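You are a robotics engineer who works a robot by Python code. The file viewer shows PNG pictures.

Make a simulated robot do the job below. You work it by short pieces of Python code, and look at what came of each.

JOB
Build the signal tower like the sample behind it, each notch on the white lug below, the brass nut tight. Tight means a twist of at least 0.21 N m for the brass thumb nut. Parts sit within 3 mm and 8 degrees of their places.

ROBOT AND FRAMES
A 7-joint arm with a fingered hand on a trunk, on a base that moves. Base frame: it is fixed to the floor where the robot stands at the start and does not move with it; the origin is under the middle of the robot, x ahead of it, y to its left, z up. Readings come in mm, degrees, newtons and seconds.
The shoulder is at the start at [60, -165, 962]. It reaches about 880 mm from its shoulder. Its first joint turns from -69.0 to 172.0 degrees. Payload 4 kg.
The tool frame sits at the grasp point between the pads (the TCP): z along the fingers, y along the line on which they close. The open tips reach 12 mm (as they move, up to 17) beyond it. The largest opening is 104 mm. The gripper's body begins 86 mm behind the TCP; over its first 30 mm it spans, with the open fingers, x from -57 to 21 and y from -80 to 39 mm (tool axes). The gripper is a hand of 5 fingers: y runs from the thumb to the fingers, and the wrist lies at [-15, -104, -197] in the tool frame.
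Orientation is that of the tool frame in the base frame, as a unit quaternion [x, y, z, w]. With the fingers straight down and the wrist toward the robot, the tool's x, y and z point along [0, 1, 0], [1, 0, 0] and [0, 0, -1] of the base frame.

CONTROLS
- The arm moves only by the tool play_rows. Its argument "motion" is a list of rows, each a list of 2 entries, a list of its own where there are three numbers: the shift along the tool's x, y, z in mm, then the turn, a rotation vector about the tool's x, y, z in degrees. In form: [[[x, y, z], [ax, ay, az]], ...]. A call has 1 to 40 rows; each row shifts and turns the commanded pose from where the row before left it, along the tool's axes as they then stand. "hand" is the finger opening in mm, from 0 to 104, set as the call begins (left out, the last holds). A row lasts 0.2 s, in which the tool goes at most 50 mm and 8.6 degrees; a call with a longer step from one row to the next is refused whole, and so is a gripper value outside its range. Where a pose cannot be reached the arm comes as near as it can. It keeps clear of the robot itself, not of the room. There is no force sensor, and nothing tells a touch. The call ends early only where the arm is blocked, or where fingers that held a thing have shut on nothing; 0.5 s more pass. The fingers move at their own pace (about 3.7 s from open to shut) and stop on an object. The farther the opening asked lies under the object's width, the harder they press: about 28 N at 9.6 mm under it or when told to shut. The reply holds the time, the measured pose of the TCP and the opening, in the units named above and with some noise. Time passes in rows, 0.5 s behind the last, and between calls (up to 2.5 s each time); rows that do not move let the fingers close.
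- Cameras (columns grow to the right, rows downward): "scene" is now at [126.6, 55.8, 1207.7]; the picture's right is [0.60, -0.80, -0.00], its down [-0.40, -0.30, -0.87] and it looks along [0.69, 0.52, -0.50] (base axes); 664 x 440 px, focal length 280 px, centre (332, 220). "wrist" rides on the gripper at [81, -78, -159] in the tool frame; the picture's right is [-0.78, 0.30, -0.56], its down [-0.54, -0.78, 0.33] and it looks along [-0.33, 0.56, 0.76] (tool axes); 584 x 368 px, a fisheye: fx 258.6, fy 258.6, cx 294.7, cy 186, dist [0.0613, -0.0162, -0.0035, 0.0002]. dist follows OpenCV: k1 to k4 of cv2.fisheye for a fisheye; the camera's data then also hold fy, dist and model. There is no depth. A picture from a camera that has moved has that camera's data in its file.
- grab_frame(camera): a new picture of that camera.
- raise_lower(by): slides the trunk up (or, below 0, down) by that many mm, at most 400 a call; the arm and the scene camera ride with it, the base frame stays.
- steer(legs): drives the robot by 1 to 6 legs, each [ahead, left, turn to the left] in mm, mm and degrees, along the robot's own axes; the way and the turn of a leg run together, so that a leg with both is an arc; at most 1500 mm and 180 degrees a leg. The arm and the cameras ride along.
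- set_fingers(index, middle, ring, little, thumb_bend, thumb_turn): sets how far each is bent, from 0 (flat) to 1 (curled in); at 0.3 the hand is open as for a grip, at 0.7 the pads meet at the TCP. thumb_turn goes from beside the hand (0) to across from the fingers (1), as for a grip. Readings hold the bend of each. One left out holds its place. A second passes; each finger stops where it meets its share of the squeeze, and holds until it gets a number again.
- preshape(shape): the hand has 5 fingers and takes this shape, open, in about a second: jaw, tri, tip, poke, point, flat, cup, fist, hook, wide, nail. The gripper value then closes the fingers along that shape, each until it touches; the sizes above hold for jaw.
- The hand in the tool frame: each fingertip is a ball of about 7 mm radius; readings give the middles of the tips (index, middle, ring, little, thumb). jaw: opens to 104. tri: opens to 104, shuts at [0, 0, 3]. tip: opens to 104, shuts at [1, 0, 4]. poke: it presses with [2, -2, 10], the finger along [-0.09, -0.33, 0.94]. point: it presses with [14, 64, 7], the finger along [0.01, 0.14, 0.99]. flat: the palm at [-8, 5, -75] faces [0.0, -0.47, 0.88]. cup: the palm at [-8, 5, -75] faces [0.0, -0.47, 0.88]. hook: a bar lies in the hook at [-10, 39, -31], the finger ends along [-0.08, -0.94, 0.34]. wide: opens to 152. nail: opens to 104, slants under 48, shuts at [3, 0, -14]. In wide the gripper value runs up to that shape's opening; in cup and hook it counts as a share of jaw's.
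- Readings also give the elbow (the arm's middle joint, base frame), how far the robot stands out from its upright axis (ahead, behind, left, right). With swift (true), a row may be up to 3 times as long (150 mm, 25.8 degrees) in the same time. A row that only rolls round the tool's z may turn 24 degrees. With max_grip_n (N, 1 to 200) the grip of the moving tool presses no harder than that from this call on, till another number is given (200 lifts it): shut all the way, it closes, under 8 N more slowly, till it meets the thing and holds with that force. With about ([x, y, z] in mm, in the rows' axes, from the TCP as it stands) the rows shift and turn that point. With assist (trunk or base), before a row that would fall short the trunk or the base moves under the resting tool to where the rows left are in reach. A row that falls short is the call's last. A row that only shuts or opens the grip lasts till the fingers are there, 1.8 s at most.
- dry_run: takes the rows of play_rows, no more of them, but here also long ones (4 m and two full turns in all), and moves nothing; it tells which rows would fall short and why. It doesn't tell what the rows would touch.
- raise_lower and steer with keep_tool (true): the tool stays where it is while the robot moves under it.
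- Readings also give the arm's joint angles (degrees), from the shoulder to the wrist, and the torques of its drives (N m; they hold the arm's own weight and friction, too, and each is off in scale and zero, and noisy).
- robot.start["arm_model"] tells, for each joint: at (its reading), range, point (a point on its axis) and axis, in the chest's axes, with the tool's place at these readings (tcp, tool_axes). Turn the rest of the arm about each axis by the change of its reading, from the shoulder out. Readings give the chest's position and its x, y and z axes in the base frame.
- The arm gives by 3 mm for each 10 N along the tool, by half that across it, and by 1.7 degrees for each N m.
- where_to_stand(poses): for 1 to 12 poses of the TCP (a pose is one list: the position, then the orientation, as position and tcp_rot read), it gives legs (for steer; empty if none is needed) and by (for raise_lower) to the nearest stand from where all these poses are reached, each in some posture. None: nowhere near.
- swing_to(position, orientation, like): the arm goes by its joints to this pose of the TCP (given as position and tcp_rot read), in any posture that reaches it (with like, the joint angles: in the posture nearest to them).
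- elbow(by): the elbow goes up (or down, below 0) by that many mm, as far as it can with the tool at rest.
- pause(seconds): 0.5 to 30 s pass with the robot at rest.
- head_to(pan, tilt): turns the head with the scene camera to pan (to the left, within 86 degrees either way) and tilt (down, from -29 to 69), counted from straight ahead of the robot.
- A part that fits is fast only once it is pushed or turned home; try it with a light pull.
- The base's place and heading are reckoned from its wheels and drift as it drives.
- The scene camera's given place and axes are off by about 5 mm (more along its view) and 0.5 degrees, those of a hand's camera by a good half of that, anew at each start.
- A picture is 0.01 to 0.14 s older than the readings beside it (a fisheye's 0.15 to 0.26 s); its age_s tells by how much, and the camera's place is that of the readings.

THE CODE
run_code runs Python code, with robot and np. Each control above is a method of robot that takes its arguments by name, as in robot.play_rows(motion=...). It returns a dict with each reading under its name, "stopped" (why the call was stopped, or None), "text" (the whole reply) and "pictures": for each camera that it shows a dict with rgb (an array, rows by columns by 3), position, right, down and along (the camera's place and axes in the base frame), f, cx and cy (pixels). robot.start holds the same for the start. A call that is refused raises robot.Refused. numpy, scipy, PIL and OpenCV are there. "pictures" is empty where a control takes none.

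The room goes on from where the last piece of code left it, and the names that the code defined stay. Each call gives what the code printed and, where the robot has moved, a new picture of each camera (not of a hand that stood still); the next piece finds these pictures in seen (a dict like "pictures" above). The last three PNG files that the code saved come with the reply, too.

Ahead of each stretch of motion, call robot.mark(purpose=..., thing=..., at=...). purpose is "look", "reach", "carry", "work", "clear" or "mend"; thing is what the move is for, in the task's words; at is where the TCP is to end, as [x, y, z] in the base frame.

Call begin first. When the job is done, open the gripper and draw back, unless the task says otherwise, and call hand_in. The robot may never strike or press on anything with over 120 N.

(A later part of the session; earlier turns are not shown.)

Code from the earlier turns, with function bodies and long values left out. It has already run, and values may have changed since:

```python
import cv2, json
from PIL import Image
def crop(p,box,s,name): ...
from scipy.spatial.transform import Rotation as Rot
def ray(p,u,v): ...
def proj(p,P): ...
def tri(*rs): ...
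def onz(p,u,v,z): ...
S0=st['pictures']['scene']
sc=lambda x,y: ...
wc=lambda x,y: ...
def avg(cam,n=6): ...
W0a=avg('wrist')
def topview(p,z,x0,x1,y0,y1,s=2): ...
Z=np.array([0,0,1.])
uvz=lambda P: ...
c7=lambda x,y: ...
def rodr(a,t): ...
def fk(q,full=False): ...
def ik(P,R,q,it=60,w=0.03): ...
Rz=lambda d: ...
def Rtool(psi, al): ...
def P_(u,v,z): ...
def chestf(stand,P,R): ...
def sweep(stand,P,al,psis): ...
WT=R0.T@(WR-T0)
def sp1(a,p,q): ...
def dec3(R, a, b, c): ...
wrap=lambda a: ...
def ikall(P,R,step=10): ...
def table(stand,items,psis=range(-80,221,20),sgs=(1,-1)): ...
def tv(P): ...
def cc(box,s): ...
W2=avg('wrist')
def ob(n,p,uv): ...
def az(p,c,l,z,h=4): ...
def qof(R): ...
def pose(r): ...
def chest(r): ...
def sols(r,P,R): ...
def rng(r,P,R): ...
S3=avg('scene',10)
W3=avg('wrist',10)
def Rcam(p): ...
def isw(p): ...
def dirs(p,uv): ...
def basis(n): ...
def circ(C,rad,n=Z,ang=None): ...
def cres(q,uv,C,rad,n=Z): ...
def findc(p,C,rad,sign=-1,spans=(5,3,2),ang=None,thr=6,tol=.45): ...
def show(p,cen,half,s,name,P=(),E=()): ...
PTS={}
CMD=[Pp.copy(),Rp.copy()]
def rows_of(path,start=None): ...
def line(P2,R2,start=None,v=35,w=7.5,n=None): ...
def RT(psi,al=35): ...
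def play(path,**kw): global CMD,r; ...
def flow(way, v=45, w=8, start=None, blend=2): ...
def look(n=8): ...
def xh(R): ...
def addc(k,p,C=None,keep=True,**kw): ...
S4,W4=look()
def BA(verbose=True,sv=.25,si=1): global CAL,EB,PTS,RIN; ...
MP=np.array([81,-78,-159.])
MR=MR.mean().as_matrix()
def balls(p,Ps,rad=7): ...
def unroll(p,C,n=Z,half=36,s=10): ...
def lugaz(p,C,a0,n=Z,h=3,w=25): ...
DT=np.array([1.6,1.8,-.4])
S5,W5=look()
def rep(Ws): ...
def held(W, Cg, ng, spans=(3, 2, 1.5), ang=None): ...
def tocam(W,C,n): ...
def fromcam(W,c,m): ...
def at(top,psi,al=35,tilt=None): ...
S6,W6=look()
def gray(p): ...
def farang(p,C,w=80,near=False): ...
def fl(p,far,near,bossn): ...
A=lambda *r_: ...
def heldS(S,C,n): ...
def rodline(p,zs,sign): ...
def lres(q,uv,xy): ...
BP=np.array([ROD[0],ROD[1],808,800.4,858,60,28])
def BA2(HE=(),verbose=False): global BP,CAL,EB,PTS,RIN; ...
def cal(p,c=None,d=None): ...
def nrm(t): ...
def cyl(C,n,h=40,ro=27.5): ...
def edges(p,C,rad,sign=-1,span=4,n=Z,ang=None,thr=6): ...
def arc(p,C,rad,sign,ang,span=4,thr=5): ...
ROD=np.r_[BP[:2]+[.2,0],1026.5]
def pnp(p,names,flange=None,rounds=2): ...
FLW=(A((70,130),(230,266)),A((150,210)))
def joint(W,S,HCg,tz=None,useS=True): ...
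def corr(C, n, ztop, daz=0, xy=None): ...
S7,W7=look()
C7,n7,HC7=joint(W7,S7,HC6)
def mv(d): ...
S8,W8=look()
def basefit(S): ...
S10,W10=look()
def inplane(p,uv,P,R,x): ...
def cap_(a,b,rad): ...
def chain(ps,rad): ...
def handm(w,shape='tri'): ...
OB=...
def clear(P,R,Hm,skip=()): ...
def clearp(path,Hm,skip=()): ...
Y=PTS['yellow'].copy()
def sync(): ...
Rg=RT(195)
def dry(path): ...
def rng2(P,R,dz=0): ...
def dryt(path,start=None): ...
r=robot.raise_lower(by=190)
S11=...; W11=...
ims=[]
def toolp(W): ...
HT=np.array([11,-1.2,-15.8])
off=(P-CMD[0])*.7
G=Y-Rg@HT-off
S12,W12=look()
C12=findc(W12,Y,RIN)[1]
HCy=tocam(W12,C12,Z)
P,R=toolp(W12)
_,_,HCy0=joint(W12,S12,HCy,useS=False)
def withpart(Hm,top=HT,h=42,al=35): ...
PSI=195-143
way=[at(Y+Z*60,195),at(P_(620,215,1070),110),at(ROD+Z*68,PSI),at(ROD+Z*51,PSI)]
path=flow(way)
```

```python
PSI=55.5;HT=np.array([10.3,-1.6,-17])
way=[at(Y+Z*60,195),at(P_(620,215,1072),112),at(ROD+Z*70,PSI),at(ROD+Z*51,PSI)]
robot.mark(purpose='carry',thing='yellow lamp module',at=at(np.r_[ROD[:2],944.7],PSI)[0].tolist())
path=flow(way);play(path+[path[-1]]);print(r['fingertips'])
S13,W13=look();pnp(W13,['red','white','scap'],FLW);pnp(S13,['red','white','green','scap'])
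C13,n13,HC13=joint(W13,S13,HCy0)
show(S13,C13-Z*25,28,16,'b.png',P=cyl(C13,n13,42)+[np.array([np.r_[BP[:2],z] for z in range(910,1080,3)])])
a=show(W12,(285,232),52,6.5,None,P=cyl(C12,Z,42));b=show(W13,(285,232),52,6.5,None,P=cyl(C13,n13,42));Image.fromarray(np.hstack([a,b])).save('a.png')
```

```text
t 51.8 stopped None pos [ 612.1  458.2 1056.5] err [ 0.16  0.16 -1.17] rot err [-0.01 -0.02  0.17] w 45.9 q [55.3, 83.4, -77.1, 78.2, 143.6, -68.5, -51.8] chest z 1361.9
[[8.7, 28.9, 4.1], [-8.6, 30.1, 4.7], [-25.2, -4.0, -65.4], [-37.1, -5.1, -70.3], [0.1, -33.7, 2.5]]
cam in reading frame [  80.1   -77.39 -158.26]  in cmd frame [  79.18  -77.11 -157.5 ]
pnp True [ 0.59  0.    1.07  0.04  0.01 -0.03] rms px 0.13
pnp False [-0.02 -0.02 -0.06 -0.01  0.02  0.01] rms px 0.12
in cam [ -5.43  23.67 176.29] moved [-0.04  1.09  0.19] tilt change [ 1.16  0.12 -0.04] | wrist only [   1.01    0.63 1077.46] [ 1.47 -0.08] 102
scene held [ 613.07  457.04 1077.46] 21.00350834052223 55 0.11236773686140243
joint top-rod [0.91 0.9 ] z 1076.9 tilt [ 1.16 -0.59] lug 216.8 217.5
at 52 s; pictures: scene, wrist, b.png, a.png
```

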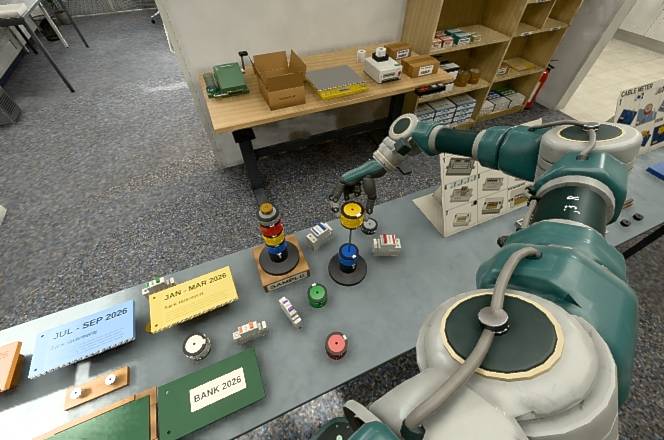

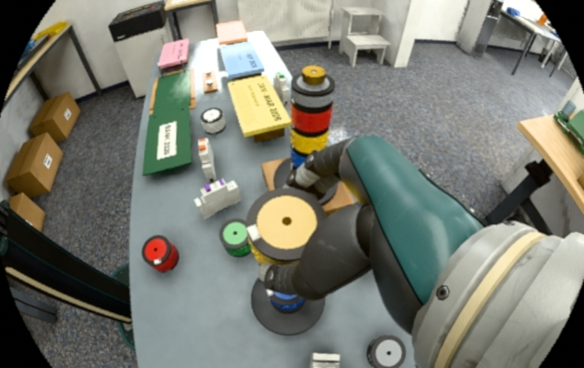

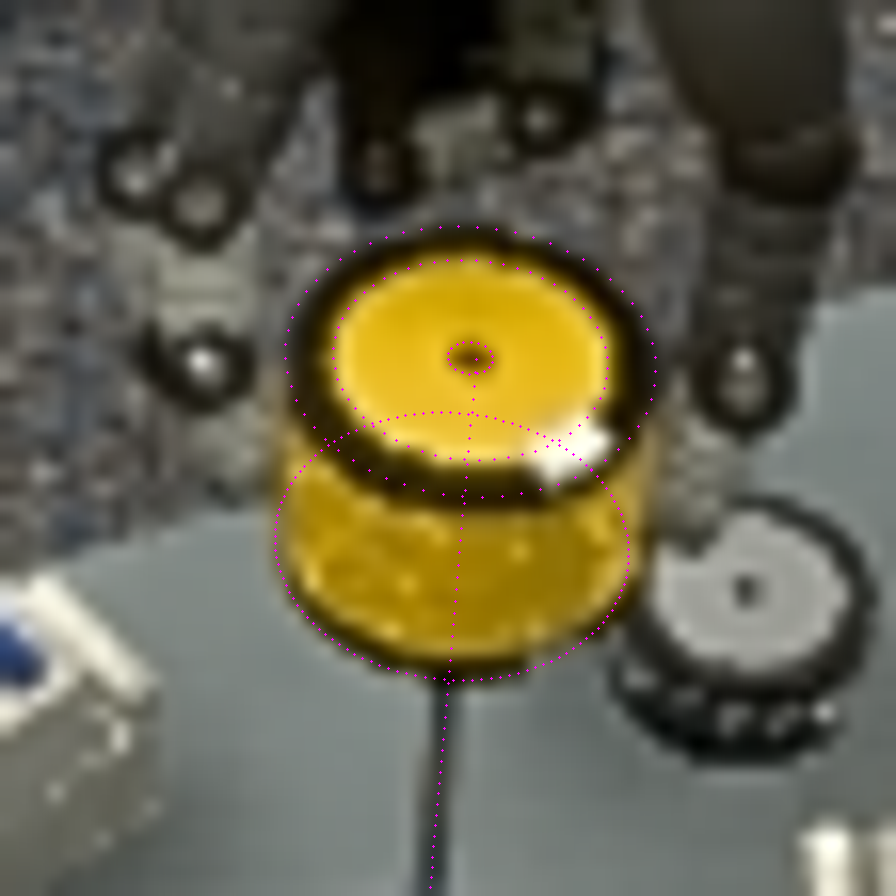

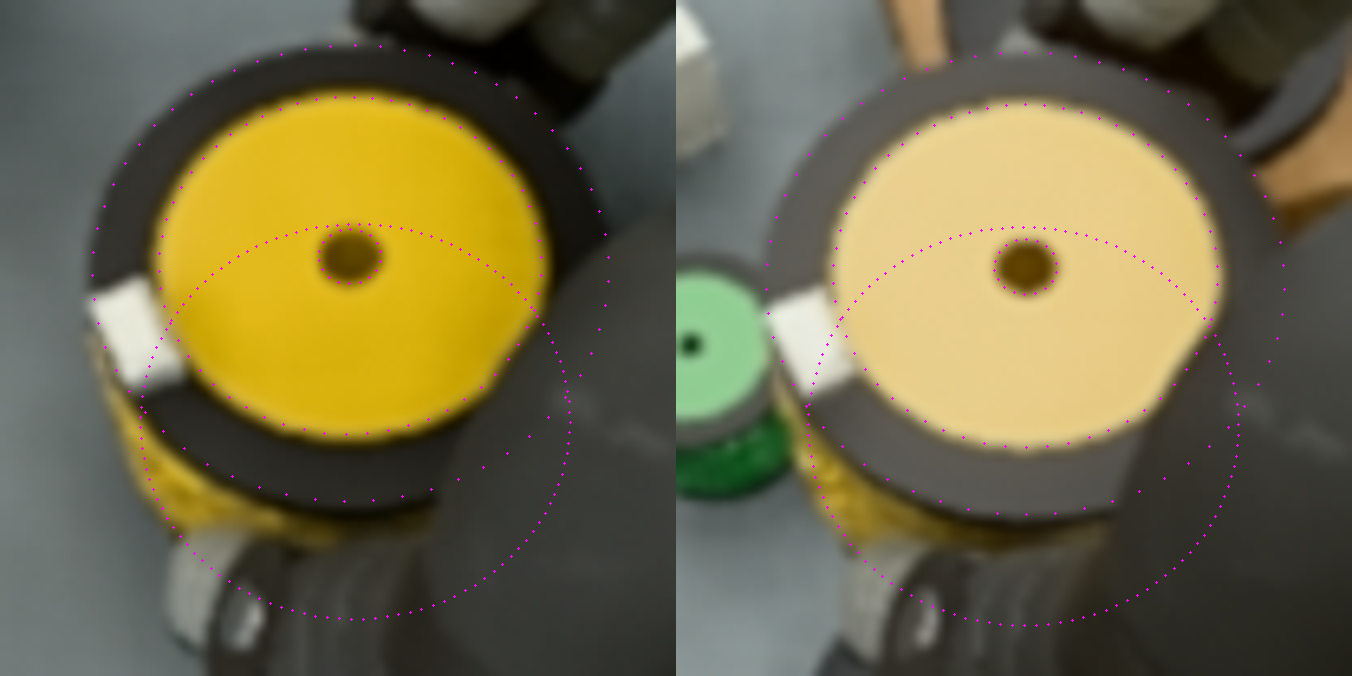

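```python
def thread(C,n,zs,daz=0):
    path=[corr(C,n,z,daz) for z in zs];play(path+[path[-1]])
thread(C13,nrm([1.0,0.05]),[1074,1071,1068,1065,1061],.4)
S14,W14=look();pnp(W14,['red','white','scap','cap'],FLW);pnp(S14,['red','white','green','scap'])
C14,n14,HC14=joint(W14,S14,HC13)
if abs(C14[2]-1061)<2 and np.linalg.norm(HC14[0]-HC13[0])<1:
    tg=corr(C14,Z,953);path=flow([tg],v=20,blend=3);print(dryt(path),clearp(path,handm(50),('tower',)));play(path+[tg])
    S15,W15=look();pnp(W15,['red','white','green']);pnp(S15,['red','white','green','scap'])
    C15,n15,HC15=joint(W15,S15,HC14);print('base shift',basefit(S15))
    show(S15,C15-Z*45,45,10,'b.png')
```

```text
t 53.1 stopped None pos [ 612.3  457.9 1041.2] err [ 0.94  0.76 -0.54] rot err [ 0.05 -0.    0.32] w 45.9 q [53.7, 82.6, -77.5, 77.2, 144.0, -67.2, -54.5] chest z 1362.0
cam in reading frame [  79.91  -78.19 -159.48]  in cmd frame [  78.48  -77.37 -159.7 ]
pnp True [-0.8  -0.49  1.22  0.18 -0.03  0.03] rms px 0.12
pnp False [-0.04 -0.01 -0.07 -0.    0.02 -0.  ] rms px 0.12
in cam [ -5.    23.65 176.22] moved [ 0.42 -0.02 -0.08] tilt change [ 1.68  0.32 -0.11] | wrist only [   0.88   -0.81 1063.41] [ 2.12 -0.24] 98
scene held [ 611.9   455.94 1063.41] 20.89845603488796 54 0.15611101241941838
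joint top-rod [ 0.7  -0.16] z 1062.08 tilt [ 1.92 -1.37] lug 216.8 217.8
every row is in reach [('rod', 18.0), ('bluebrk2', 76.9), ('bluebrk', 94.0), ('redbrk2', 95.2), ('redbrk', 98.7)]
t 55.2 stopped None pos [611.6 455.7 930.4] err [ 0.94 -1.61 -2.25] rot err [-0.09  0.    0.24] w 46.2 q [47.6, 72.1, -84.3, 63.5, 151.5, -63.1, -68.8] chest z 1360.4
cam in reading frame [  81.19  -77.3  -159.58]  in cmd frame [  78.82  -78.43 -158.61]
pnp True [ 1.63 -0.13  0.82 -0.01  0.14  0.03] rms px 0.12
pnp False [-0.05 -0.03 -0.03 -0.    0.02 -0.  ] rms px 0.12
in cam [ -5.89  23.1  176.14] moved [-0.89 -0.55 -0.07] tilt change [-2.39 -0.35  0.1 ] | wrist only [  0.33  -1.18 953.5 ] [-0.17 -0.33] 105
scene held [611.5  455.57 953.5 ] 21.117527474425792 53 0.08911605572471497
joint top-rod [ 0.19 -0.59] z 952.28 tilt [-0.09 -1.44] lug 217.5 217.5
base shift [-0.3  -0.14]
at 55 s; pictures: scene, wrist, b.png
```

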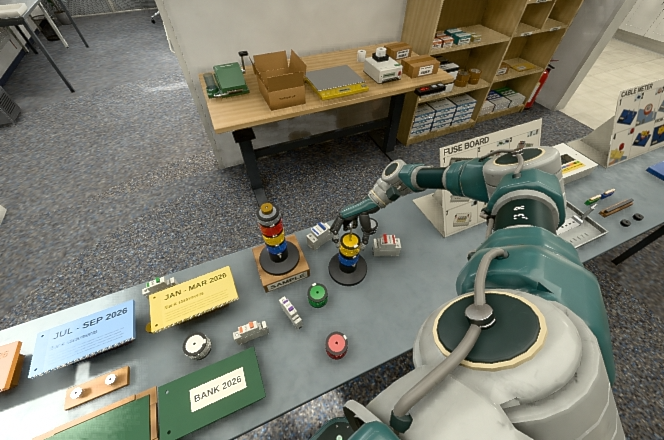

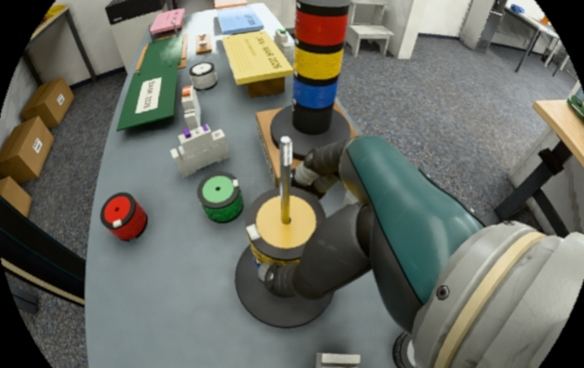

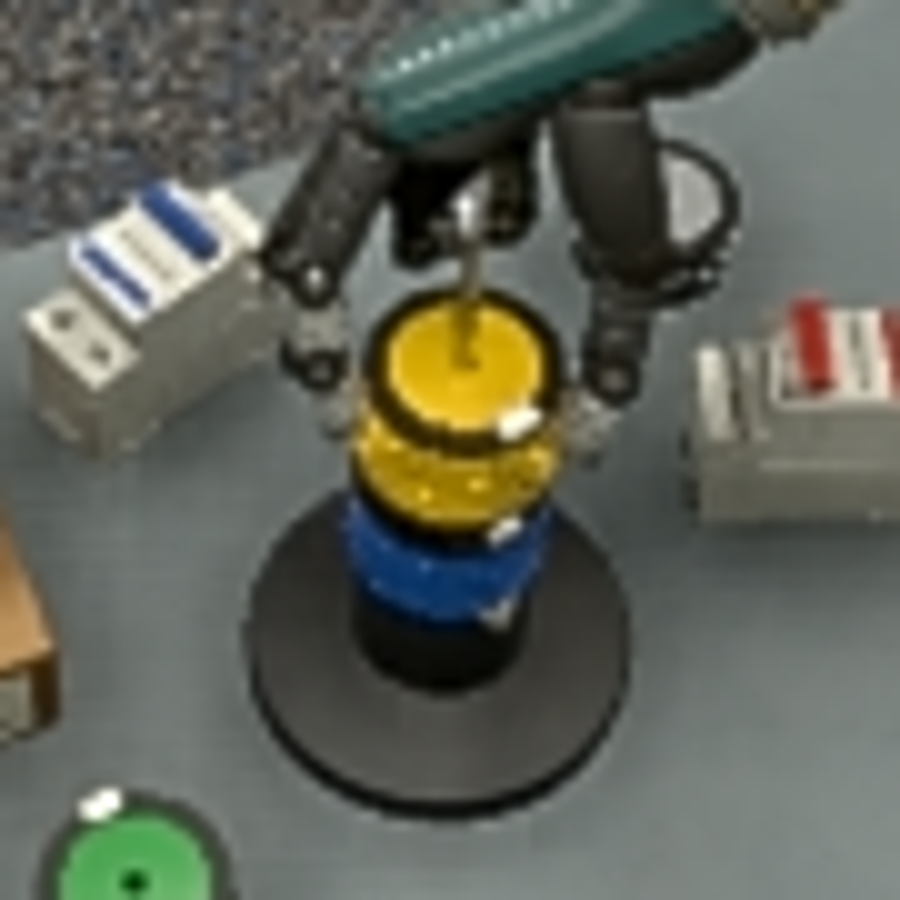

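```python
tq=r['joint torques']
play([mv([0,.3,-4]),mv([0,.5,-7.5]),mv([0,.5,-9.5]),mv([0,.5,-9.5])]);print(tq,r['joint torques'])
S16,W16=look();pnp(W16,['red','white','green']);pnp(S16,['red','white','green','scap'])
C16,n16,HC16=joint(W16,S16,HC15);print('base shift',basefit(S16))
K=PTS['cap']
def capview(p,size=300,P=()):
    d=np.linalg.norm(K-p['position']);h=int(p['f']*48/d)+1;im=show(p,K-Z*12,h,size/(2*h),None,P=P);im=cv2.resize(im,(size,size));im=(255*(im/255.)**.7).astype(np.uint8)
    e=p['position']-K;cv2.putText(im,'%d'%np.degrees(np.arctan2(e[1],e[0])),(5,20),0,.7,(255,255,0),2);return im
L=[capview(p) for p in(S3,S6,S7,S10,W0a,W2,W4,W5,W13,W14,W15,S12)]
Image.fromarray(np.vstack([np.hstack(L[i:i+4]) for i in(0,4,8)])).save('a.png')
```

```text
t 56.4 stopped None pos [613.7 457.8 923.4] err [ 3.04 -0.01  0.25] rot err [ 0.16 -0.12  0.28] w 47.0 q [46.9, 70.6, -84.0, 61.3, 151.8, -63.6, -69.6] chest z 1360.9
[8.89, 12.24, 5.62, -0.57, 0.44, -0.24, -0.06] [8.83, 10.11, 4.71, -0.94, 0.04, 0.55, -0.16]
cam in reading frame [  82.07  -77.26 -158.76]  in cmd frame [  79.53  -77.37 -160.54]
pnp True [ 1.88 -0.83 -0.34  0.07  0.09 -0.01] rms px 0.11
pnp False [-0.06 -0.01  0.02 -0.    0.02  0.01] rms px 0.12
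in cam [ -6.31  23.14 175.28] moved [-0.42  0.04 -0.86] tilt change [ 0.43 -0.01  0.02] | wrist only [  0.69  -0.74 945.65] [ 0.33 -0.31] 104
scene held [612.58 456.17 945.65] 21.076613055532817 54 0.09525712732455795
joint top-rod [ 0.56 -0.29] z 944.74 tilt [ 0.35 -1.18] lug 216.2 216.5
base shift [-0.18 -0.06]
at 56 s; pictures: scene, wrist, a.png
```

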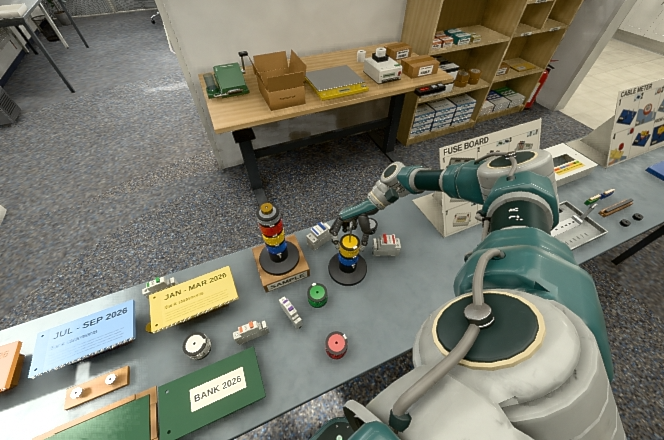

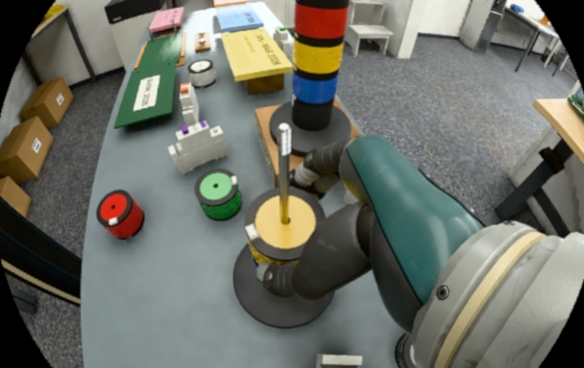

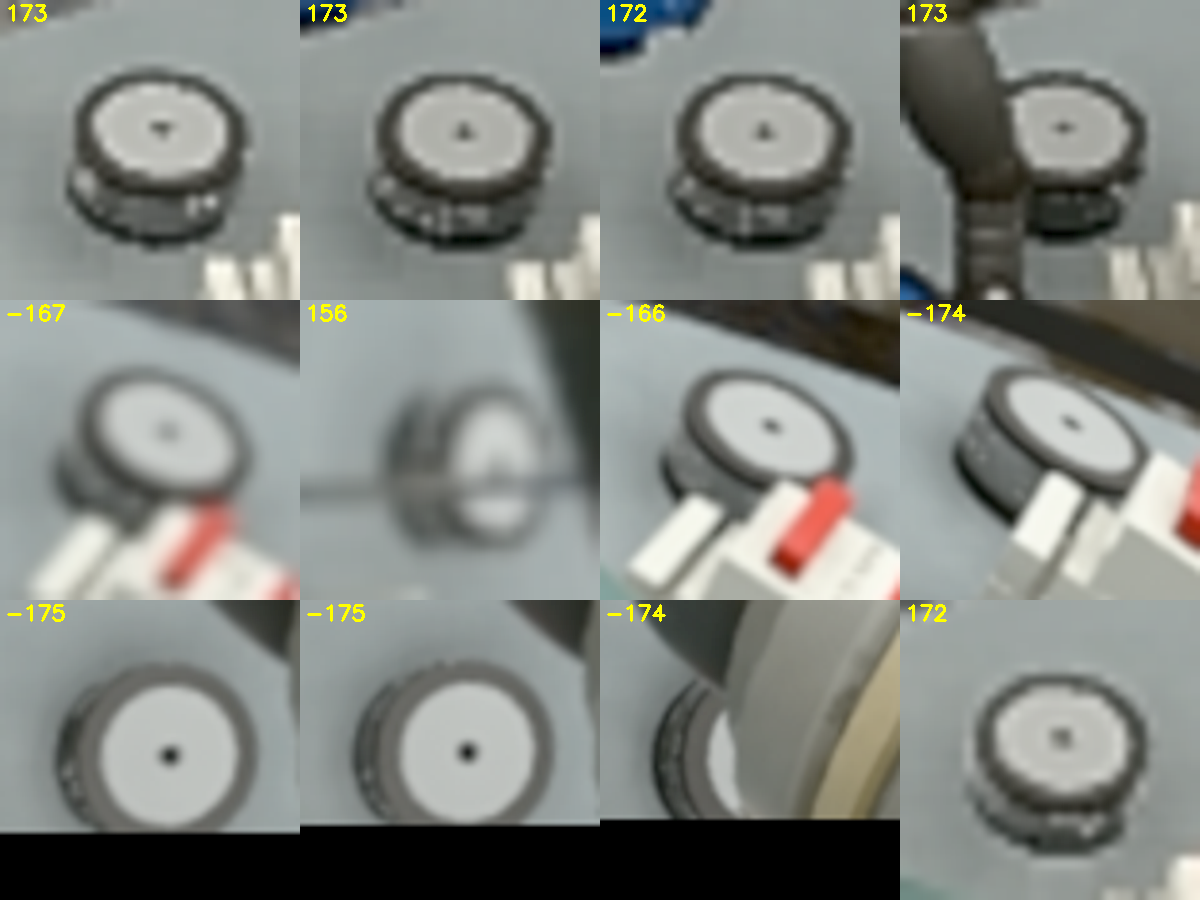

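```python
OB.pop('yellow');OB['tower']=('c',(756,112.5),29,801,949)
RE=PTS['red'].copy();HT=np.array([11,-1.2,-15.8])
for ps in range(125,171,10): print(ps,clear(*at(RE,ps),handm(76),('red','table'))[:3])
G,Rg=at(RE,145)
path=flow([(np.r_[CMD[0][:2],1070],CMD[1]),(P_(650,160,1068),RT(90)),(G+Z*65,Rg)]);t=dryt(path+[(G,Rg)]);c=clearp(path,handm(76),('tower',));print(len(path),t,c)
if t.startswith('every') and c[0][1]>12:
    robot.mark(purpose='clear',thing='yellow lamp module',at=np.r_[CMD[0][:2],1070].tolist())
    play([mv([0,0,0])],hand=76);assert r['width']>66
    robot.mark(purpose='reach',thing='red lamp module',at=G.tolist())
    play(path+[path[-1]])
    S17,W17=look();pnp(W17,['red','green']);ims=[];addc('red',W17,keep=False);addc('red',S17,keep=False);addc('green',W17,keep=False)
    P,R=toolp(W17);print(P-CMD[0],lugaz(W17,RE,-53),uvz(np.array(r['elbow'])))
```

```text
125 [('purple', 17.1), ('purple2', 17.1), ('green', 38.9)]
135 [('purple2', 15.9), ('purple', 22.1), ('green', 42.2)]
145 [('purple2', 14.1), ('purple', 27.4), ('green', 48.7)]
155 [('purple2', 12.8), ('purple', 30.5), ('green', 57.5)]
165 [('purple2', 17.1), ('purple', 31.8), ('green', 58.8)]
17 every row is in reach [('rod', 24.6), ('red', 30.1), ('sample', 60.5), ('purple', 65.6), ('purple2', 66.0)]
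t 58.1 stopped None pos [612.9 456.5 922.4] err [ 2.24 -1.31 -0.75] rot err [ 0.01 -0.11  0.21] w 76.1 q [46.7, 70.7, -84.0, 61.7, 151.8, -63.2, -69.7] chest z 1360.8
t 61.9 stopped None pos [377.  472.4 884.8] err [ 1.46 -0.7  -3.58] rot err [ 0.04 -0.23  0.16] w 76.1 q [48.7, 50.5, -90.2, 91.9, 103.1, -86.6, -78.0] chest z 1360.9
cam in reading frame [  80.43  -79.22 -158.74]  in cmd frame [  78.99  -80.01 -155.78]
no green
no green
pnp True [ 0.44 -0.15 -0.38 -0.01 -0.02  0.  ] rms px 0.1
red True [555.5  238.85 842.63] 20.62 35 0.1 [-0.04 -0.01  0.  ]
red False [555.84 238.6  842.63] 20.76 55 0.17 [ 0.38 -0.07  0.  ]
Traceback (most recent call last):
  File "code17", line 42, in findc
    s=least_squares(lambda x:cres(q,E,np.r_[x[:2],C[2]],x[2]),np.r_[C[:2],rad],loss='cauchy',f_scale=.25);C[:2]=s.x[:2];rad=s.x[2]
  File "code17", line 42, in <lambda>
    s=least_squares(lambda x:cres(q,E,np.r_[x[:2],C[2]],x[2]),np.r_[C[:2],rad],loss='cauchy',f_scale=.25);C[:2]=s.x[:2];rad=s.x[2]
                             ~~~~^^^^^^^^^^^^^^^^^^^^^^^^^^^^
  File "code17", line 35, in cres
    d=dirs(q,uv);o=q['position'];t=((C-o)@n)/(d@n);X=o+d*t[:,None]-C;rr=np.linalg.norm(X,axis=1);e=X/rr[:,None]
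  File "code17", line 14, in dirs
    x=(uv[:,0]-p['cx'])/p['f'];y=(uv[:,1]-p['cy'])/p['fy'];td=np.hypot(x,y);th=td.copy();k=p['dist']
       ~~^^^^^
IndexError: index 0 is out of bounds for axis 1 with size 0
at 62 s; pictures: scene, wrist
```

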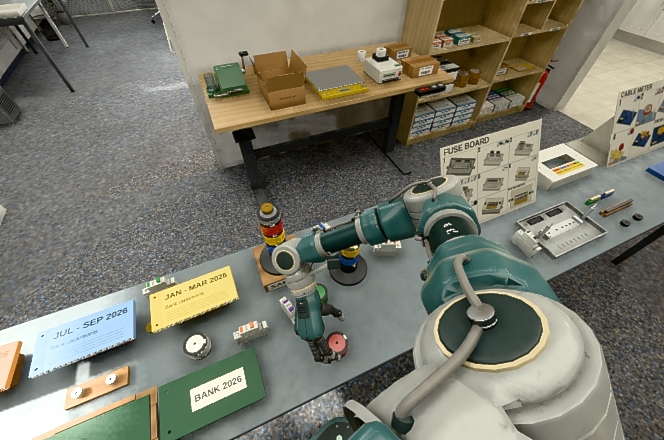

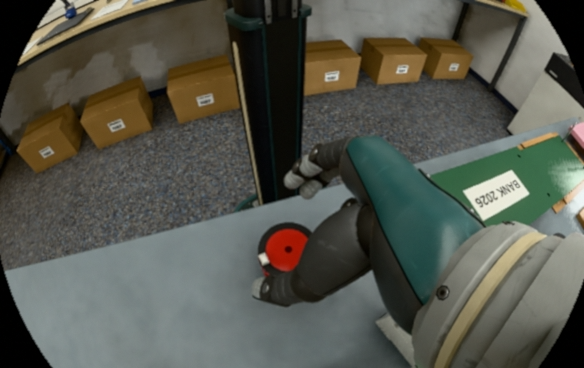

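```python
P,R=toolp(W17);print(P-CMD[0],lugaz(W17,RE,-53),uvz(np.array(r['elbow'])),uvz(P+R@WT))
def armclear(P,R,swiv=None):
    c,Rc=chest(r);s=[x for x in sols(r,P,R) if x[2][5]<0 and x[2][1]<90];q=np.array(r['joint angles'])
    x=min(s,key=lambda x:np.linalg.norm(x[2]-q) if swiv is None else abs(x[1]-swiv));E=c+Rc@x[3]
    return x[1],uvz(E).round(),clear(np.zeros(3),np.eye(3),np.array(cap_(E,P+R@WT,45)+[np.r_[E,60]]))[:3]
print(armclear(*CMD));print(armclear(G,Rg));print(armclear(G,Rg,100));print(armclear(G,Rg,60))
```

```text
[ 3.19 -0.77 -4.5 ] (np.float64(-54.0), np.float64(22.5)) [ 592.7    37.13 1206.4 ] [ 713.82  280.71 1037.27]
(80, array([ 607.,   38., 1221.]), [('sample', 57.8), ('rod', 91.4), ('tower', 121.7)])
(80, array([ 599.,   64., 1182.]), [('sample', 57.8), ('purple2', 59.5), ('rod', 76.4)])
(100, array([ 551.,   55., 1135.]), [('sample', 57.8), ('purple2', 59.5), ('purple', 82.3)])
(60, array([ 640.,   95., 1227.]), [('sample', 57.8), ('purple2', 59.5), ('rod', 80.9)])
at 62 s; pictures: none, as the robot has not moved
```

```python
print(sync()-CMD[0])
G2=G-np.array([2.2,-.7,-3.4])
play(flow([(G2+Z*40,Rg),(G2,Rg)],v=25))
w=robot.grab_frame(camera='scene')['pictures']['scene'];d=findc(w,RE,RIN)[1]-RE;print(d);assert np.linalg.norm(d)<3
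play([tuple(CMD)],hand=42);print(r['fingertips'])
S18,W18=look();pnp(W18,['red'])
C18=findc(W18,RE,RIN)[1];HCr=tocam(W18,C18,Z);P,R=toolp(W18);la=lugaz(W18,C18,-53);print(C18-RE,R.T@(C18-P),la)
_,_,HCr0=joint(W18,S18,HCr,useS=False)
HT=R.T@(C18-P)+[-.8,-1.2,-.2];PSI=145+217-360-la[0];print(PSI)
way=[at(RE+Z*60,145),at(P_(620,170,1072),95),at(ROD+Z*70,PSI),at(ROD+Z*51,PSI)]
path=flow(way);t=dryt(path+line(*at(ROD-Z*45,PSI),start=path[-1],v=20));c=clearp(path[1:-3],withpart(handm(50)),('red','table'));print(t,c)
if t.startswith('every') and c[0][1]>10 and 42<r['width']<50 and abs(PSI-56)<6:
    robot.mark(purpose='carry',thing='red lamp module',at=at(np.r_[ROD[:2],986.7],PSI)[0].tolist())
    play(path+[path[-1]]);print(r['fingertips'])
    S19,W19=look();pnp(W19,['white','scap','cap','green'],FLW);pnp(S19,['white','green','scap'])
    C19,n19,HC19=joint(W19,S19,HCr0)
    show(S19,C19-Z*25,28,16,'b.png',P=cyl(C19,n19,42)+[np.array([np.r_[BP[:2],z] for z in range(950,1080,3)])])
    a=show(W18,(285,232),52,6.5,None,P=cyl(C18,Z,42));b=show(W19,(285,232),52,6.5,None,P=cyl(C19,n19,42));Image.fromarray(np.hstack([a,b])).save('a.png')
```

```text
[ 1.26 -0.8  -2.07]
t 63.2 stopped None pos [375.5 471.9 825.6] err [ 2.16 -1.9  -1.18] rot err [-0.14 -0.24  0.08] w 76.1 q [45.0, 44.6, -92.3, 80.7, 101.8, -82.8, -84.1] chest z 1361.1
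[ 0.1  -0.02  0.  ]
t 64.7 stopped None pos [375.8 471.9 825.4] err [ 2.46 -1.9  -1.38] rot err [ 0.02 -0.25  0.08] w 43.7 q [44.9, 44.6, -92.3, 80.7, 101.7, -82.7, -84.2] chest z 1361.1
[[9.5, 28.7, 3.6], [-8.9, 29.5, 3.2], [-24.2, -6.9, -61.4], [-36.0, -6.3, -66.5], [0.7, -32.6, 2.6]]
cam in reading frame [  80.11  -78.57 -159.79]  in cmd frame [  80.86  -80.44 -158.02]
pnp True [-0.39 -1.43 -2.84 -0.02 -0.02  0.01] rms px 0.11
[-0.03 -0.02  0.  ] [ 10.65  -0.56 -16.94] (np.float64(-55.5), np.float64(23.5))
in cam [ -5.12  23.39 177.65] moved [-0.    0.   -0.16] tilt change [-0.21 -0.07  0.04] | wrist only [-236.27   16.69  842.76] [-0.04 -0.22] 99
57.5
every row is in reach [('rod', 27.7), ('purple2', 29.1), ('purple', 41.5), ('green', 63.7), ('sample', 65.1)]
t 68.3 stopped None pos [ 612.4  458.2 1059.8] err [0.96 0.01 1.99] rot err [-0.04 -0.05 -0.02] w 45.7 q [52.9, 82.5, -73.1, 77.3, 142.0, -70.8, -51.6] chest z 1360.9
[[9.5, 28.7, 3.6], [-8.9, 29.5, 3.2], [-25.5, -4.8, -66.5], [-36.8, -5.5, -70.6], [0.9, -34.7, 3.2]]
cam in reading frame [  79.71  -77.75 -157.73]  in cmd frame [  80.26  -77.57 -159.86]
pnp True [0.79 0.74 0.04 0.12 0.01 0.06] rms px 0.13
pnp False [-0.05  0.01 -0.02 -0.    0.02  0.01] rms px 0.12
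in cam [ -5.26  24.78 177.96] moved [-0.15  1.39  0.31] tilt change [ 2.09  0.29 -0.13] | wrist only [   1.7     1.11 1077.05] [1.96 0.02] 96
scene held [ 614.39  457.63 1077.05] 20.778030349580423 54 0.1606102752559386
joint top-rod [1.67 1.24] z 1076.77 tilt [ 2.07 -0.23] lug 216.8 218.5
at 68 s; pictures: scene, wrist, b.png, a.png
```

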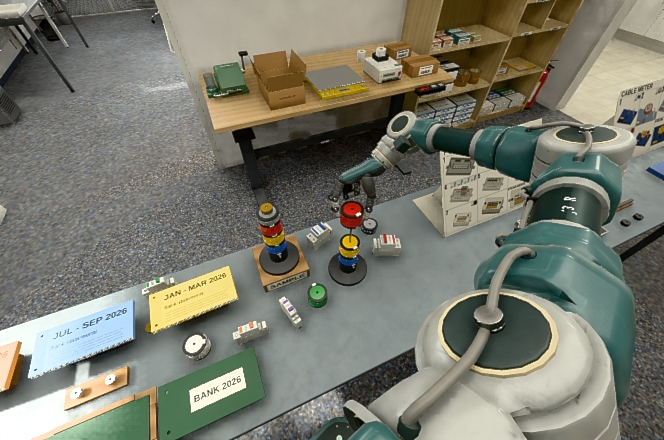

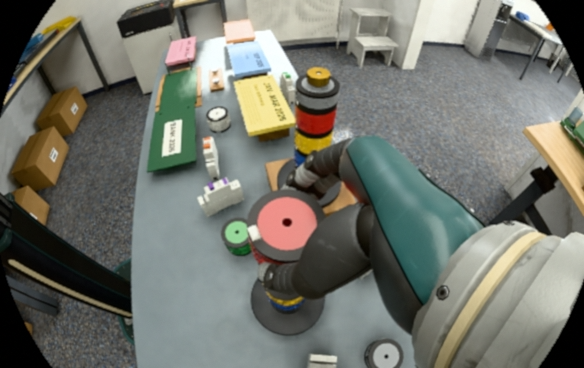

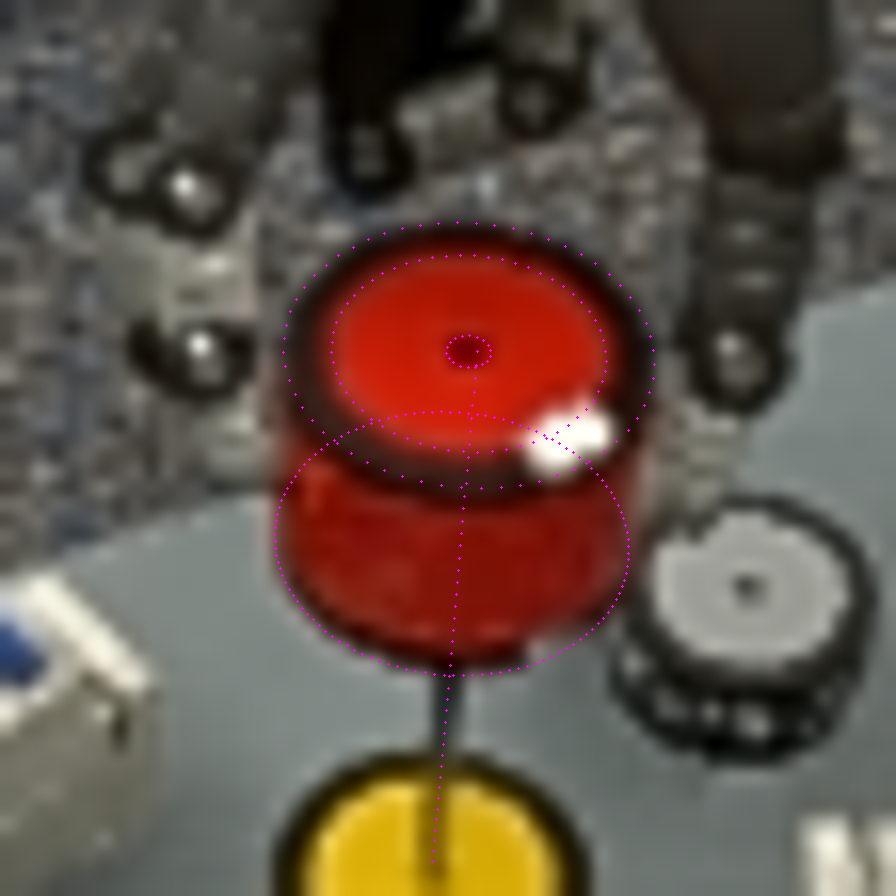

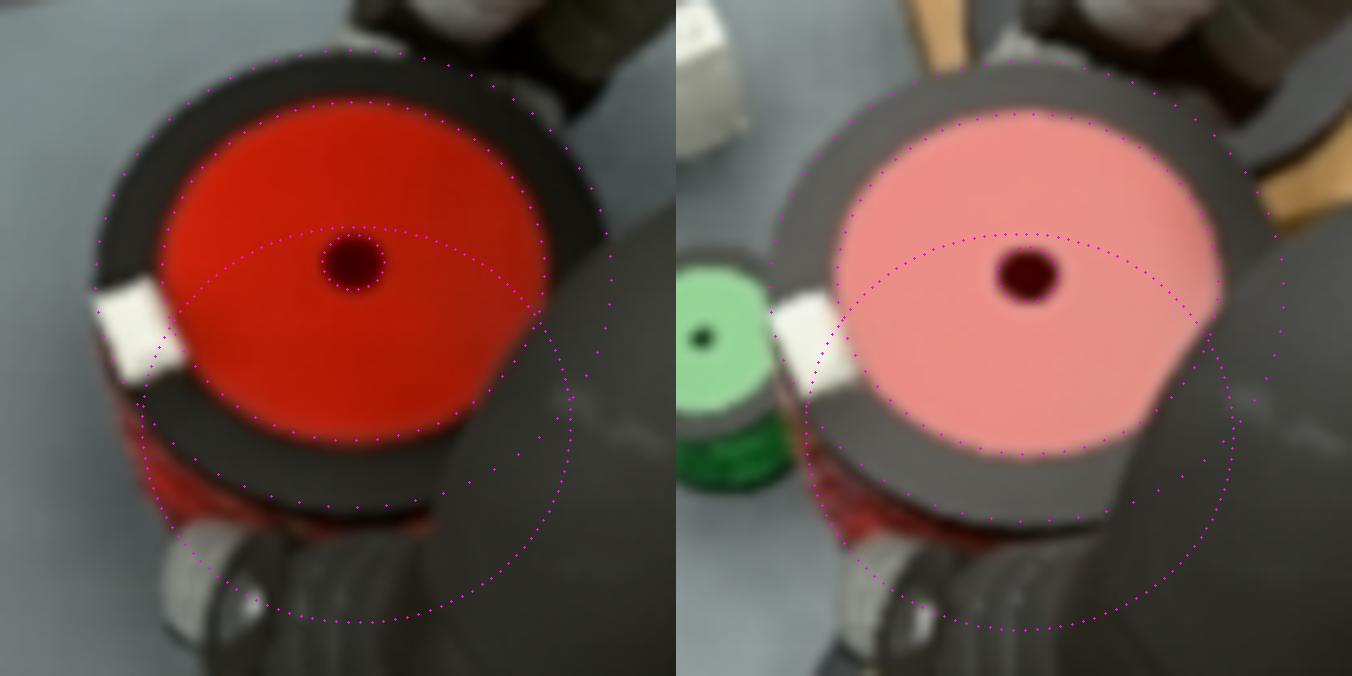

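```python
thread(C19,nrm([1.2,0.1]),[1074,1071,1068,1065,1061],.2)
S20,W20=look();pnp(W20,['white','scap','cap','green'],FLW);pnp(S20,['white','green','scap'])
C20,n20,HC20=joint(W20,S20,HC19)
if abs(C20[2]-1061)<2 and np.linalg.norm(HC20[0]-HC19[0])<1:
    tq=r['joint torques'];tg=corr(C20,Z,995);t2=corr(C20,Z,985.3)
    path=flow([tg],v=20,blend=2)+line(*t2,start=tg,n=3);print(dryt(path),clearp(path,handm(50),('tower',)));play(path+[t2]);print(tq,r['joint torques'])
    S21,W21=look();pnp(W21,['white','green']);pnp(S21,['white','green','scap'])
    C21,n21,HC21=joint(W21,S21,HC20);print('base shift',basefit(S21))
    show(S21,C21-Z*65,45,10,'b.png')
```

```text
t 69.5 stopped None pos [ 611.5  456.4 1042. ] err [ 1.34 -0.57  0.02] rot err [-0.03 -0.31  0.33] w 45.6 q [51.1, 82.2, -73.6, 77.3, 142.2, -68.6, -54.5] chest z 1360.9
cam in reading frame [  78.85  -75.47 -158.68]  in cmd frame [  78.21  -75.79 -159.29]
pnp True [-1.89 -2.09  2.71  0.05 -0.04  0.04] rms px 0.14
pnp False [-0.07  0.   -0.01 -0.    0.02  0.  ] rms px 0.13
in cam [ -5.02  25.28 178.15] moved [0.25 0.5  0.19] tilt change [-0.16  0.66 -0.46] | wrist only [  -0.44   -1.52 1061.86] [ 0.48 -0.93] 96
scene held [ 610.66  455.48 1061.86] 20.927294201811552 53 0.08419740478146436
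joint top-rod [-0.65 -0.81] z 1060.36 tilt [ 0.37 -2.25] lug 218.0 221.2
every row is in reach [('rod', 17.4), ('bluebrk2', 105.4), ('redbrk2', 116.5), ('sample', 117.1), ('bluebrk', 123.1)]
t 71.6 stopped None pos [612.1 456.8 968.6] err [ 1.29 -0.98  1.68] rot err [ 0.05 -0.31  0.19] w 45.6 q [47.2, 75.4, -78.3, 68.4, 146.2, -65.4, -63.9] chest z 1362.6
[8.41, 10.43, 7.12, 0.22, 0.86, -0.13, -0.03] [7.97, 11.15, 5.52, -0.62, 0.13, -0.05, -0.13]
cam in reading frame [  80.54  -77.73 -157.7 ]  in cmd frame [  80.91  -78.76 -159.49]
pnp True [ 1.04 -0.53  1.17 -0.01 -0.01  0.13] rms px 0.11
pnp False [-0.05 -0.05 -0.01 -0.    0.02 -0.01] rms px 0.12
in cam [ -5.72  24.38 178.27] moved [-0.7  -0.9   0.13] tilt change [-0.55 -0.52  0.33] | wrist only [ -0.03  -1.07 987.43] [-0.21 -0.55] 95
scene held [612.38 455.66 987.43] 21.164510770750564 51 0.10382798246076623
joint top-rod [-0.1  -0.79] z 986.86 tilt [-0.14 -1.05] lug 217.2 219.8
base shift [-0.33 -0.03]
at 72 s; pictures: scene, wrist, b.png
```

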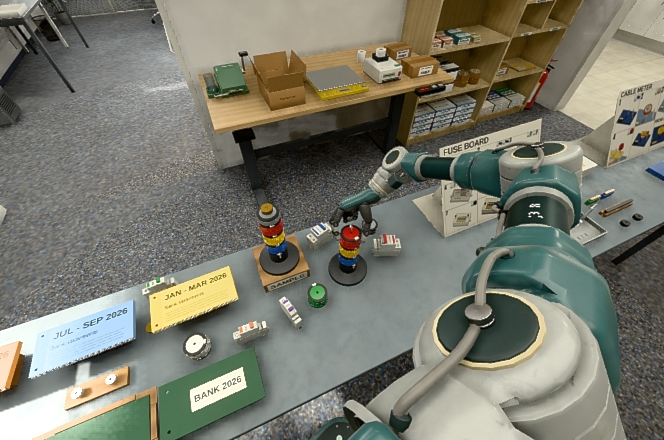

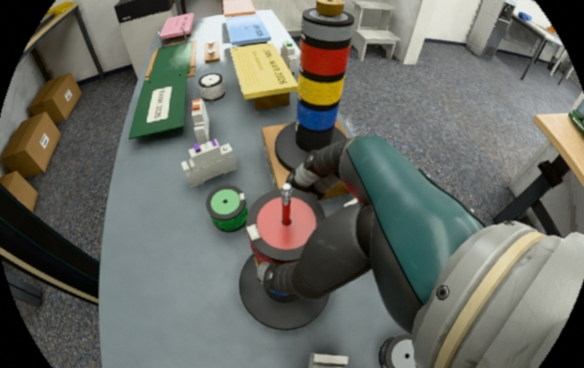

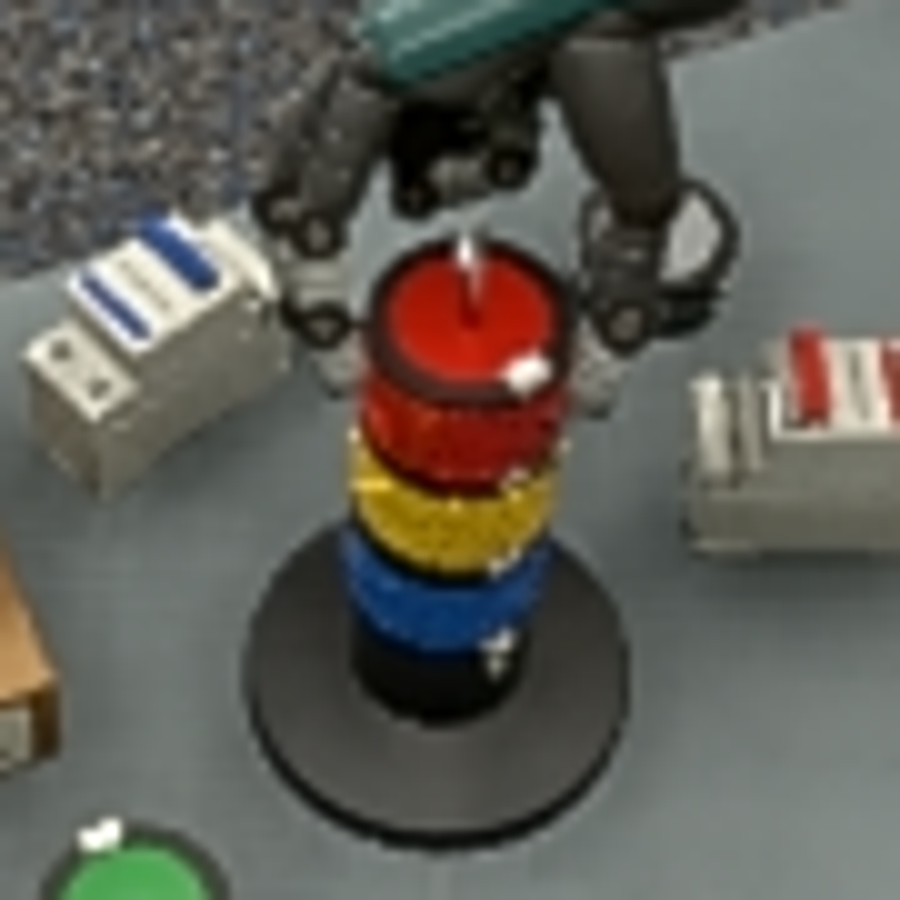

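```python
OB.pop('red');OB['tower']=('c',(756,112.5),29,801,991)
K=PTS['cap'].copy();HTc=np.array([1.0,-1.2,-9.5])
def atc(top,psi): R=RT(psi,0);return (np.array(top)-R@HTc,R)
for ps in(-120,-110,-100,-90,-80):
    try: print(ps,clear(*atc(K,ps),handm(76),('capobj',))[:3],armclear(*atc(K,ps),80),armclear(*atc(K,ps),120)[2][:1])
    except Exception as e: print(ps,'no')
for pp in(-110,-100,-90):
    G,Rg=atc(K,pp)
    path=flow([(np.r_[CMD[0][:2],1062],CMD[1]),(P_(825,20,1030),RT(-15,10)),(G+Z*110,RT(pp+15,0)),(G+Z*55,Rg)],w=8.4);t=dryt(path+[(G,Rg)]);c=clearp(path,handm(76));print(pp,len(path),t,c)
    print(dryt(path+[(G,Rg),(G+Z*100,Rg),(P_(830,10,1060),RT(-20,0)),atc(ROD+Z*45,60),atc(ROD+Z*35,100),atc(ROD,100)]+[atc(ROD,p) for p in(130,160,180,200,220)]))
```

```text
-120 no
-110 [('table', 3.4), ('redbrk2', 28.0), ('redbrk', 29.0)] (80, array([ 625.,  113., 1187.]), [('rod', 20.5), ('tower', 35.9), ('bluebrk2', 101.8)]) [('rod', 12.1)]
-100 [('table', 3.4), ('redbrk2', 32.3), ('redbrk', 32.6)] (80, array([ 609.,   69., 1194.]), [('rod', 19.5), ('tower', 29.8), ('bluebrk2', 99.9)]) [('rod', 2.2)]
-90 [('table', 3.4), ('redbrk2', 34.7), ('redbrk', 35.1)] (80, array([ 595.,   43., 1197.]), [('rod', 16.7), ('tower', 22.3), ('bluebrk2', 99.7)]) [('rod', -1.1)]
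-80 [('table', 3.4), ('tower', 30.4), ('redbrk2', 37.0)] (80, array([ 581.,   23., 1199.]), [('rod', 14.7), ('tower', 15.0), ('bluebrk2', 102.6)]) [('rod', -0.3)]
-110 25 every row is in reach [('tower', 0.3), ('rod', 25.9), ('capobj', 35.3), ('redbrk2', 44.6), ('table', 58.4)]
every row is in reach
-100 24 every row is in reach [('tower', 0.3), ('rod', 25.9), ('capobj', 35.3), ('redbrk2', 47.4), ('table', 58.4)]
every row is in reach
-90 23 every row is in reach [('tower', 0.3), ('rod', 25.9), ('capobj', 35.4), ('redbrk2', 49.2), ('table', 58.4)]
every row is in reach
at 72 s; pictures: scene, wrist
```

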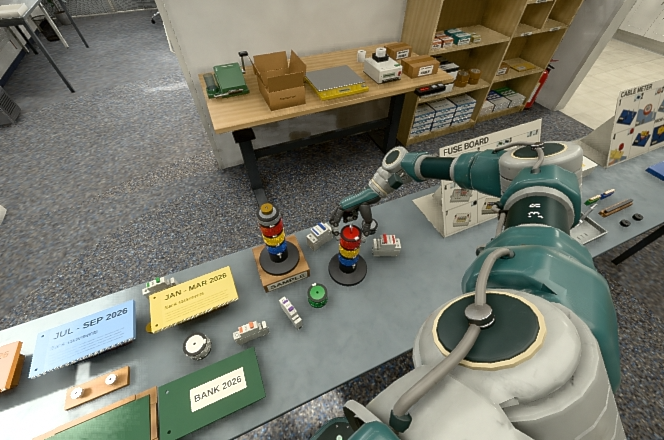

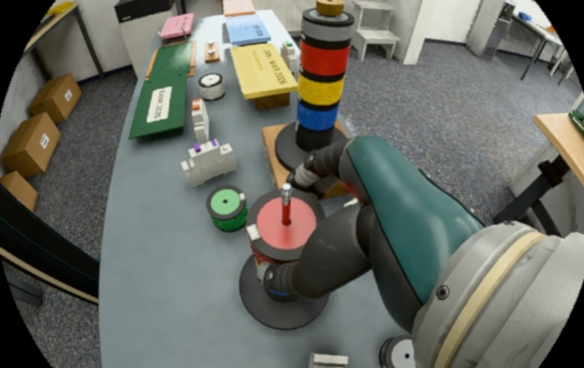

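```python
G,Rg=atc(K,-20)
path=flow([(np.r_[CMD[0][:2],1060],CMD[1]),(P_(790,-10,1030),RT(20,33)),(P_(822,-95,905),RT(0,33))],w=8.4);t=dryt(path+[(G+Z*55,Rg),(G,Rg)]);c=clearp(path,handm(76),('tower',));print(len(path),t,c,armclear(*path[-1]))
if t.startswith('every') and c[0][1]>12:
    robot.mark(purpose='clear',thing='red lamp module',at=np.r_[CMD[0][:2],1060].tolist())
    play([mv([0,0,0])],hand=76);assert r['width']>66
    robot.mark(purpose='reach',thing='grey cap',at=G.tolist())
    play(path+[path[-1]])
    S22,W22=look();pnp(W22,['cap','green']);pnp(S22,['white','green','scap'])
    Image.fromarray(capview(W22,800)).save('a.png');crop(W22,(0,0,584,368),2,'b.png')
```

```text
12 every row is in reach [('sign', -3.0), ('rod', 25.9), ('redbrk2', 37.5), ('redbrk', 46.7), ('capobj', 75.5)] (70, array([ 488.,  -71., 1233.]), [('sign', -9.7), ('redbrk2', 205.2), ('redbrk', 211.3)])
at 72 s; pictures: scene, wrist
```

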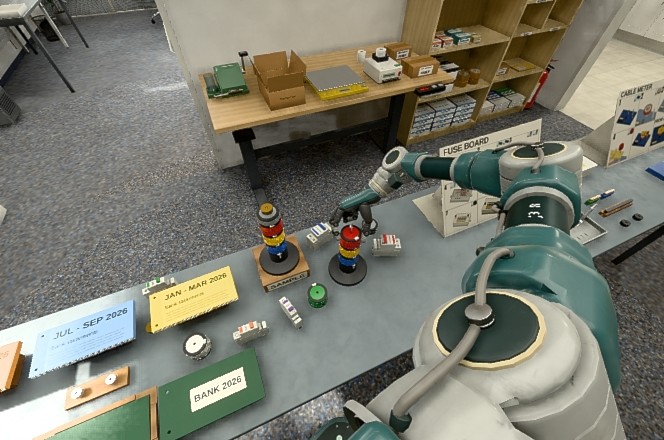

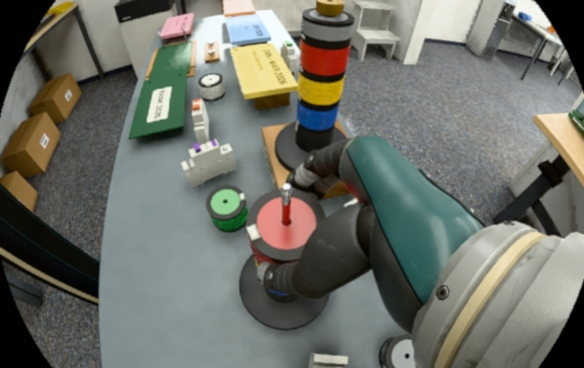

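```python
for k,a,b in[('top',(458.5,94.5),(441,147.5)),('foot',(461,203),(444,238)),('back',(423,170),(412,198))]:
    P,e=tri(ray(cal(S3),*a),ray(cal(S21),*b));print(k,uvz(P),e)
print(uvz(tri(ray(cal(S3),458.5,94.5),ray(cal(S21),441,147.5),ray(S0,473.5,127))[0]),uvz(onz(cal(S3),461,203,801)))
print(uvz(path[-1][0]+path[-1][1]@WT))
```

```text
top [ 897.48 -259.32 1054.93] [1.0, 1.0]
foot [ 719.74 -219.5   829.69] [0.9, 0.9]
back [1028.84 -348.51  671.71] [4.4, 4.4]
[ 884.59 -244.64 1065.48] [ 738.24 -246.5   801.  ]
[ 717.57 -214.98 1062.2 ]
at 72 s; pictures: none, as the robot has not moved
```

```python
OB['sign']=('b',(880,-440,935),(60,200,135),0);OB['sign2']=('b',(830,-440,880),(100,200,80),0)
c=clearp(path,handm(76),('tower',));print(c)
if t.startswith('every') and c[0][1]>12:
    robot.mark(purpose='clear',thing='red lamp module',at=np.r_[CMD[0][:2],1060].tolist())
    play([mv([0,0,0])],hand=76);assert r['width']>66
    robot.mark(purpose='reach',thing='grey cap',at=G.tolist())
    play(path+[path[-1]])
    S22,W22=look();pnp(W22,['cap','green']);pnp(S22,['white','green','scap'])
    Image.fromarray(capview(W22,800)).save('a.png');crop(W22,(0,0,584,368),2,'b.png')
```

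```text
[('rod', 25.9), ('redbrk2', 37.5), ('sign', 40.0), ('sign2', 40.3), ('redbrk', 46.7)]
t 73.3 stopped None pos [611.7 456.3 965.9] err [ 0.89 -1.48 -1.02] rot err [-0.14 -0.41  0.36] w 77.5 q [47.1, 75.4, -78.4, 68.4, 146.1, -65.3, -64.0] chest z 1361.4
t 78.7 stopped None pos [771.7 304.8 903.9] err [ 2.38  0.09 -1.1 ] rot err [-0.02 -0.42  0.28] w 77.6 q [4.6, 54.3, 15.3, 36.5, 103.7, -62.5, -42.4] chest z 1363.1
cam in reading frame [  80.94  -77.95 -158.64]  in cmd frame [  79.47  -76.86 -157.77]
pnp True [ 2.26 -0.79  0.02  0.04  0.1   0.  ] rms px 0.12
pnp False [-0.06  0.01 -0.02 -0.    0.02  0.01] rms px 0.14
at 79 s; pictures: scene, wrist, a.png, b.png
```

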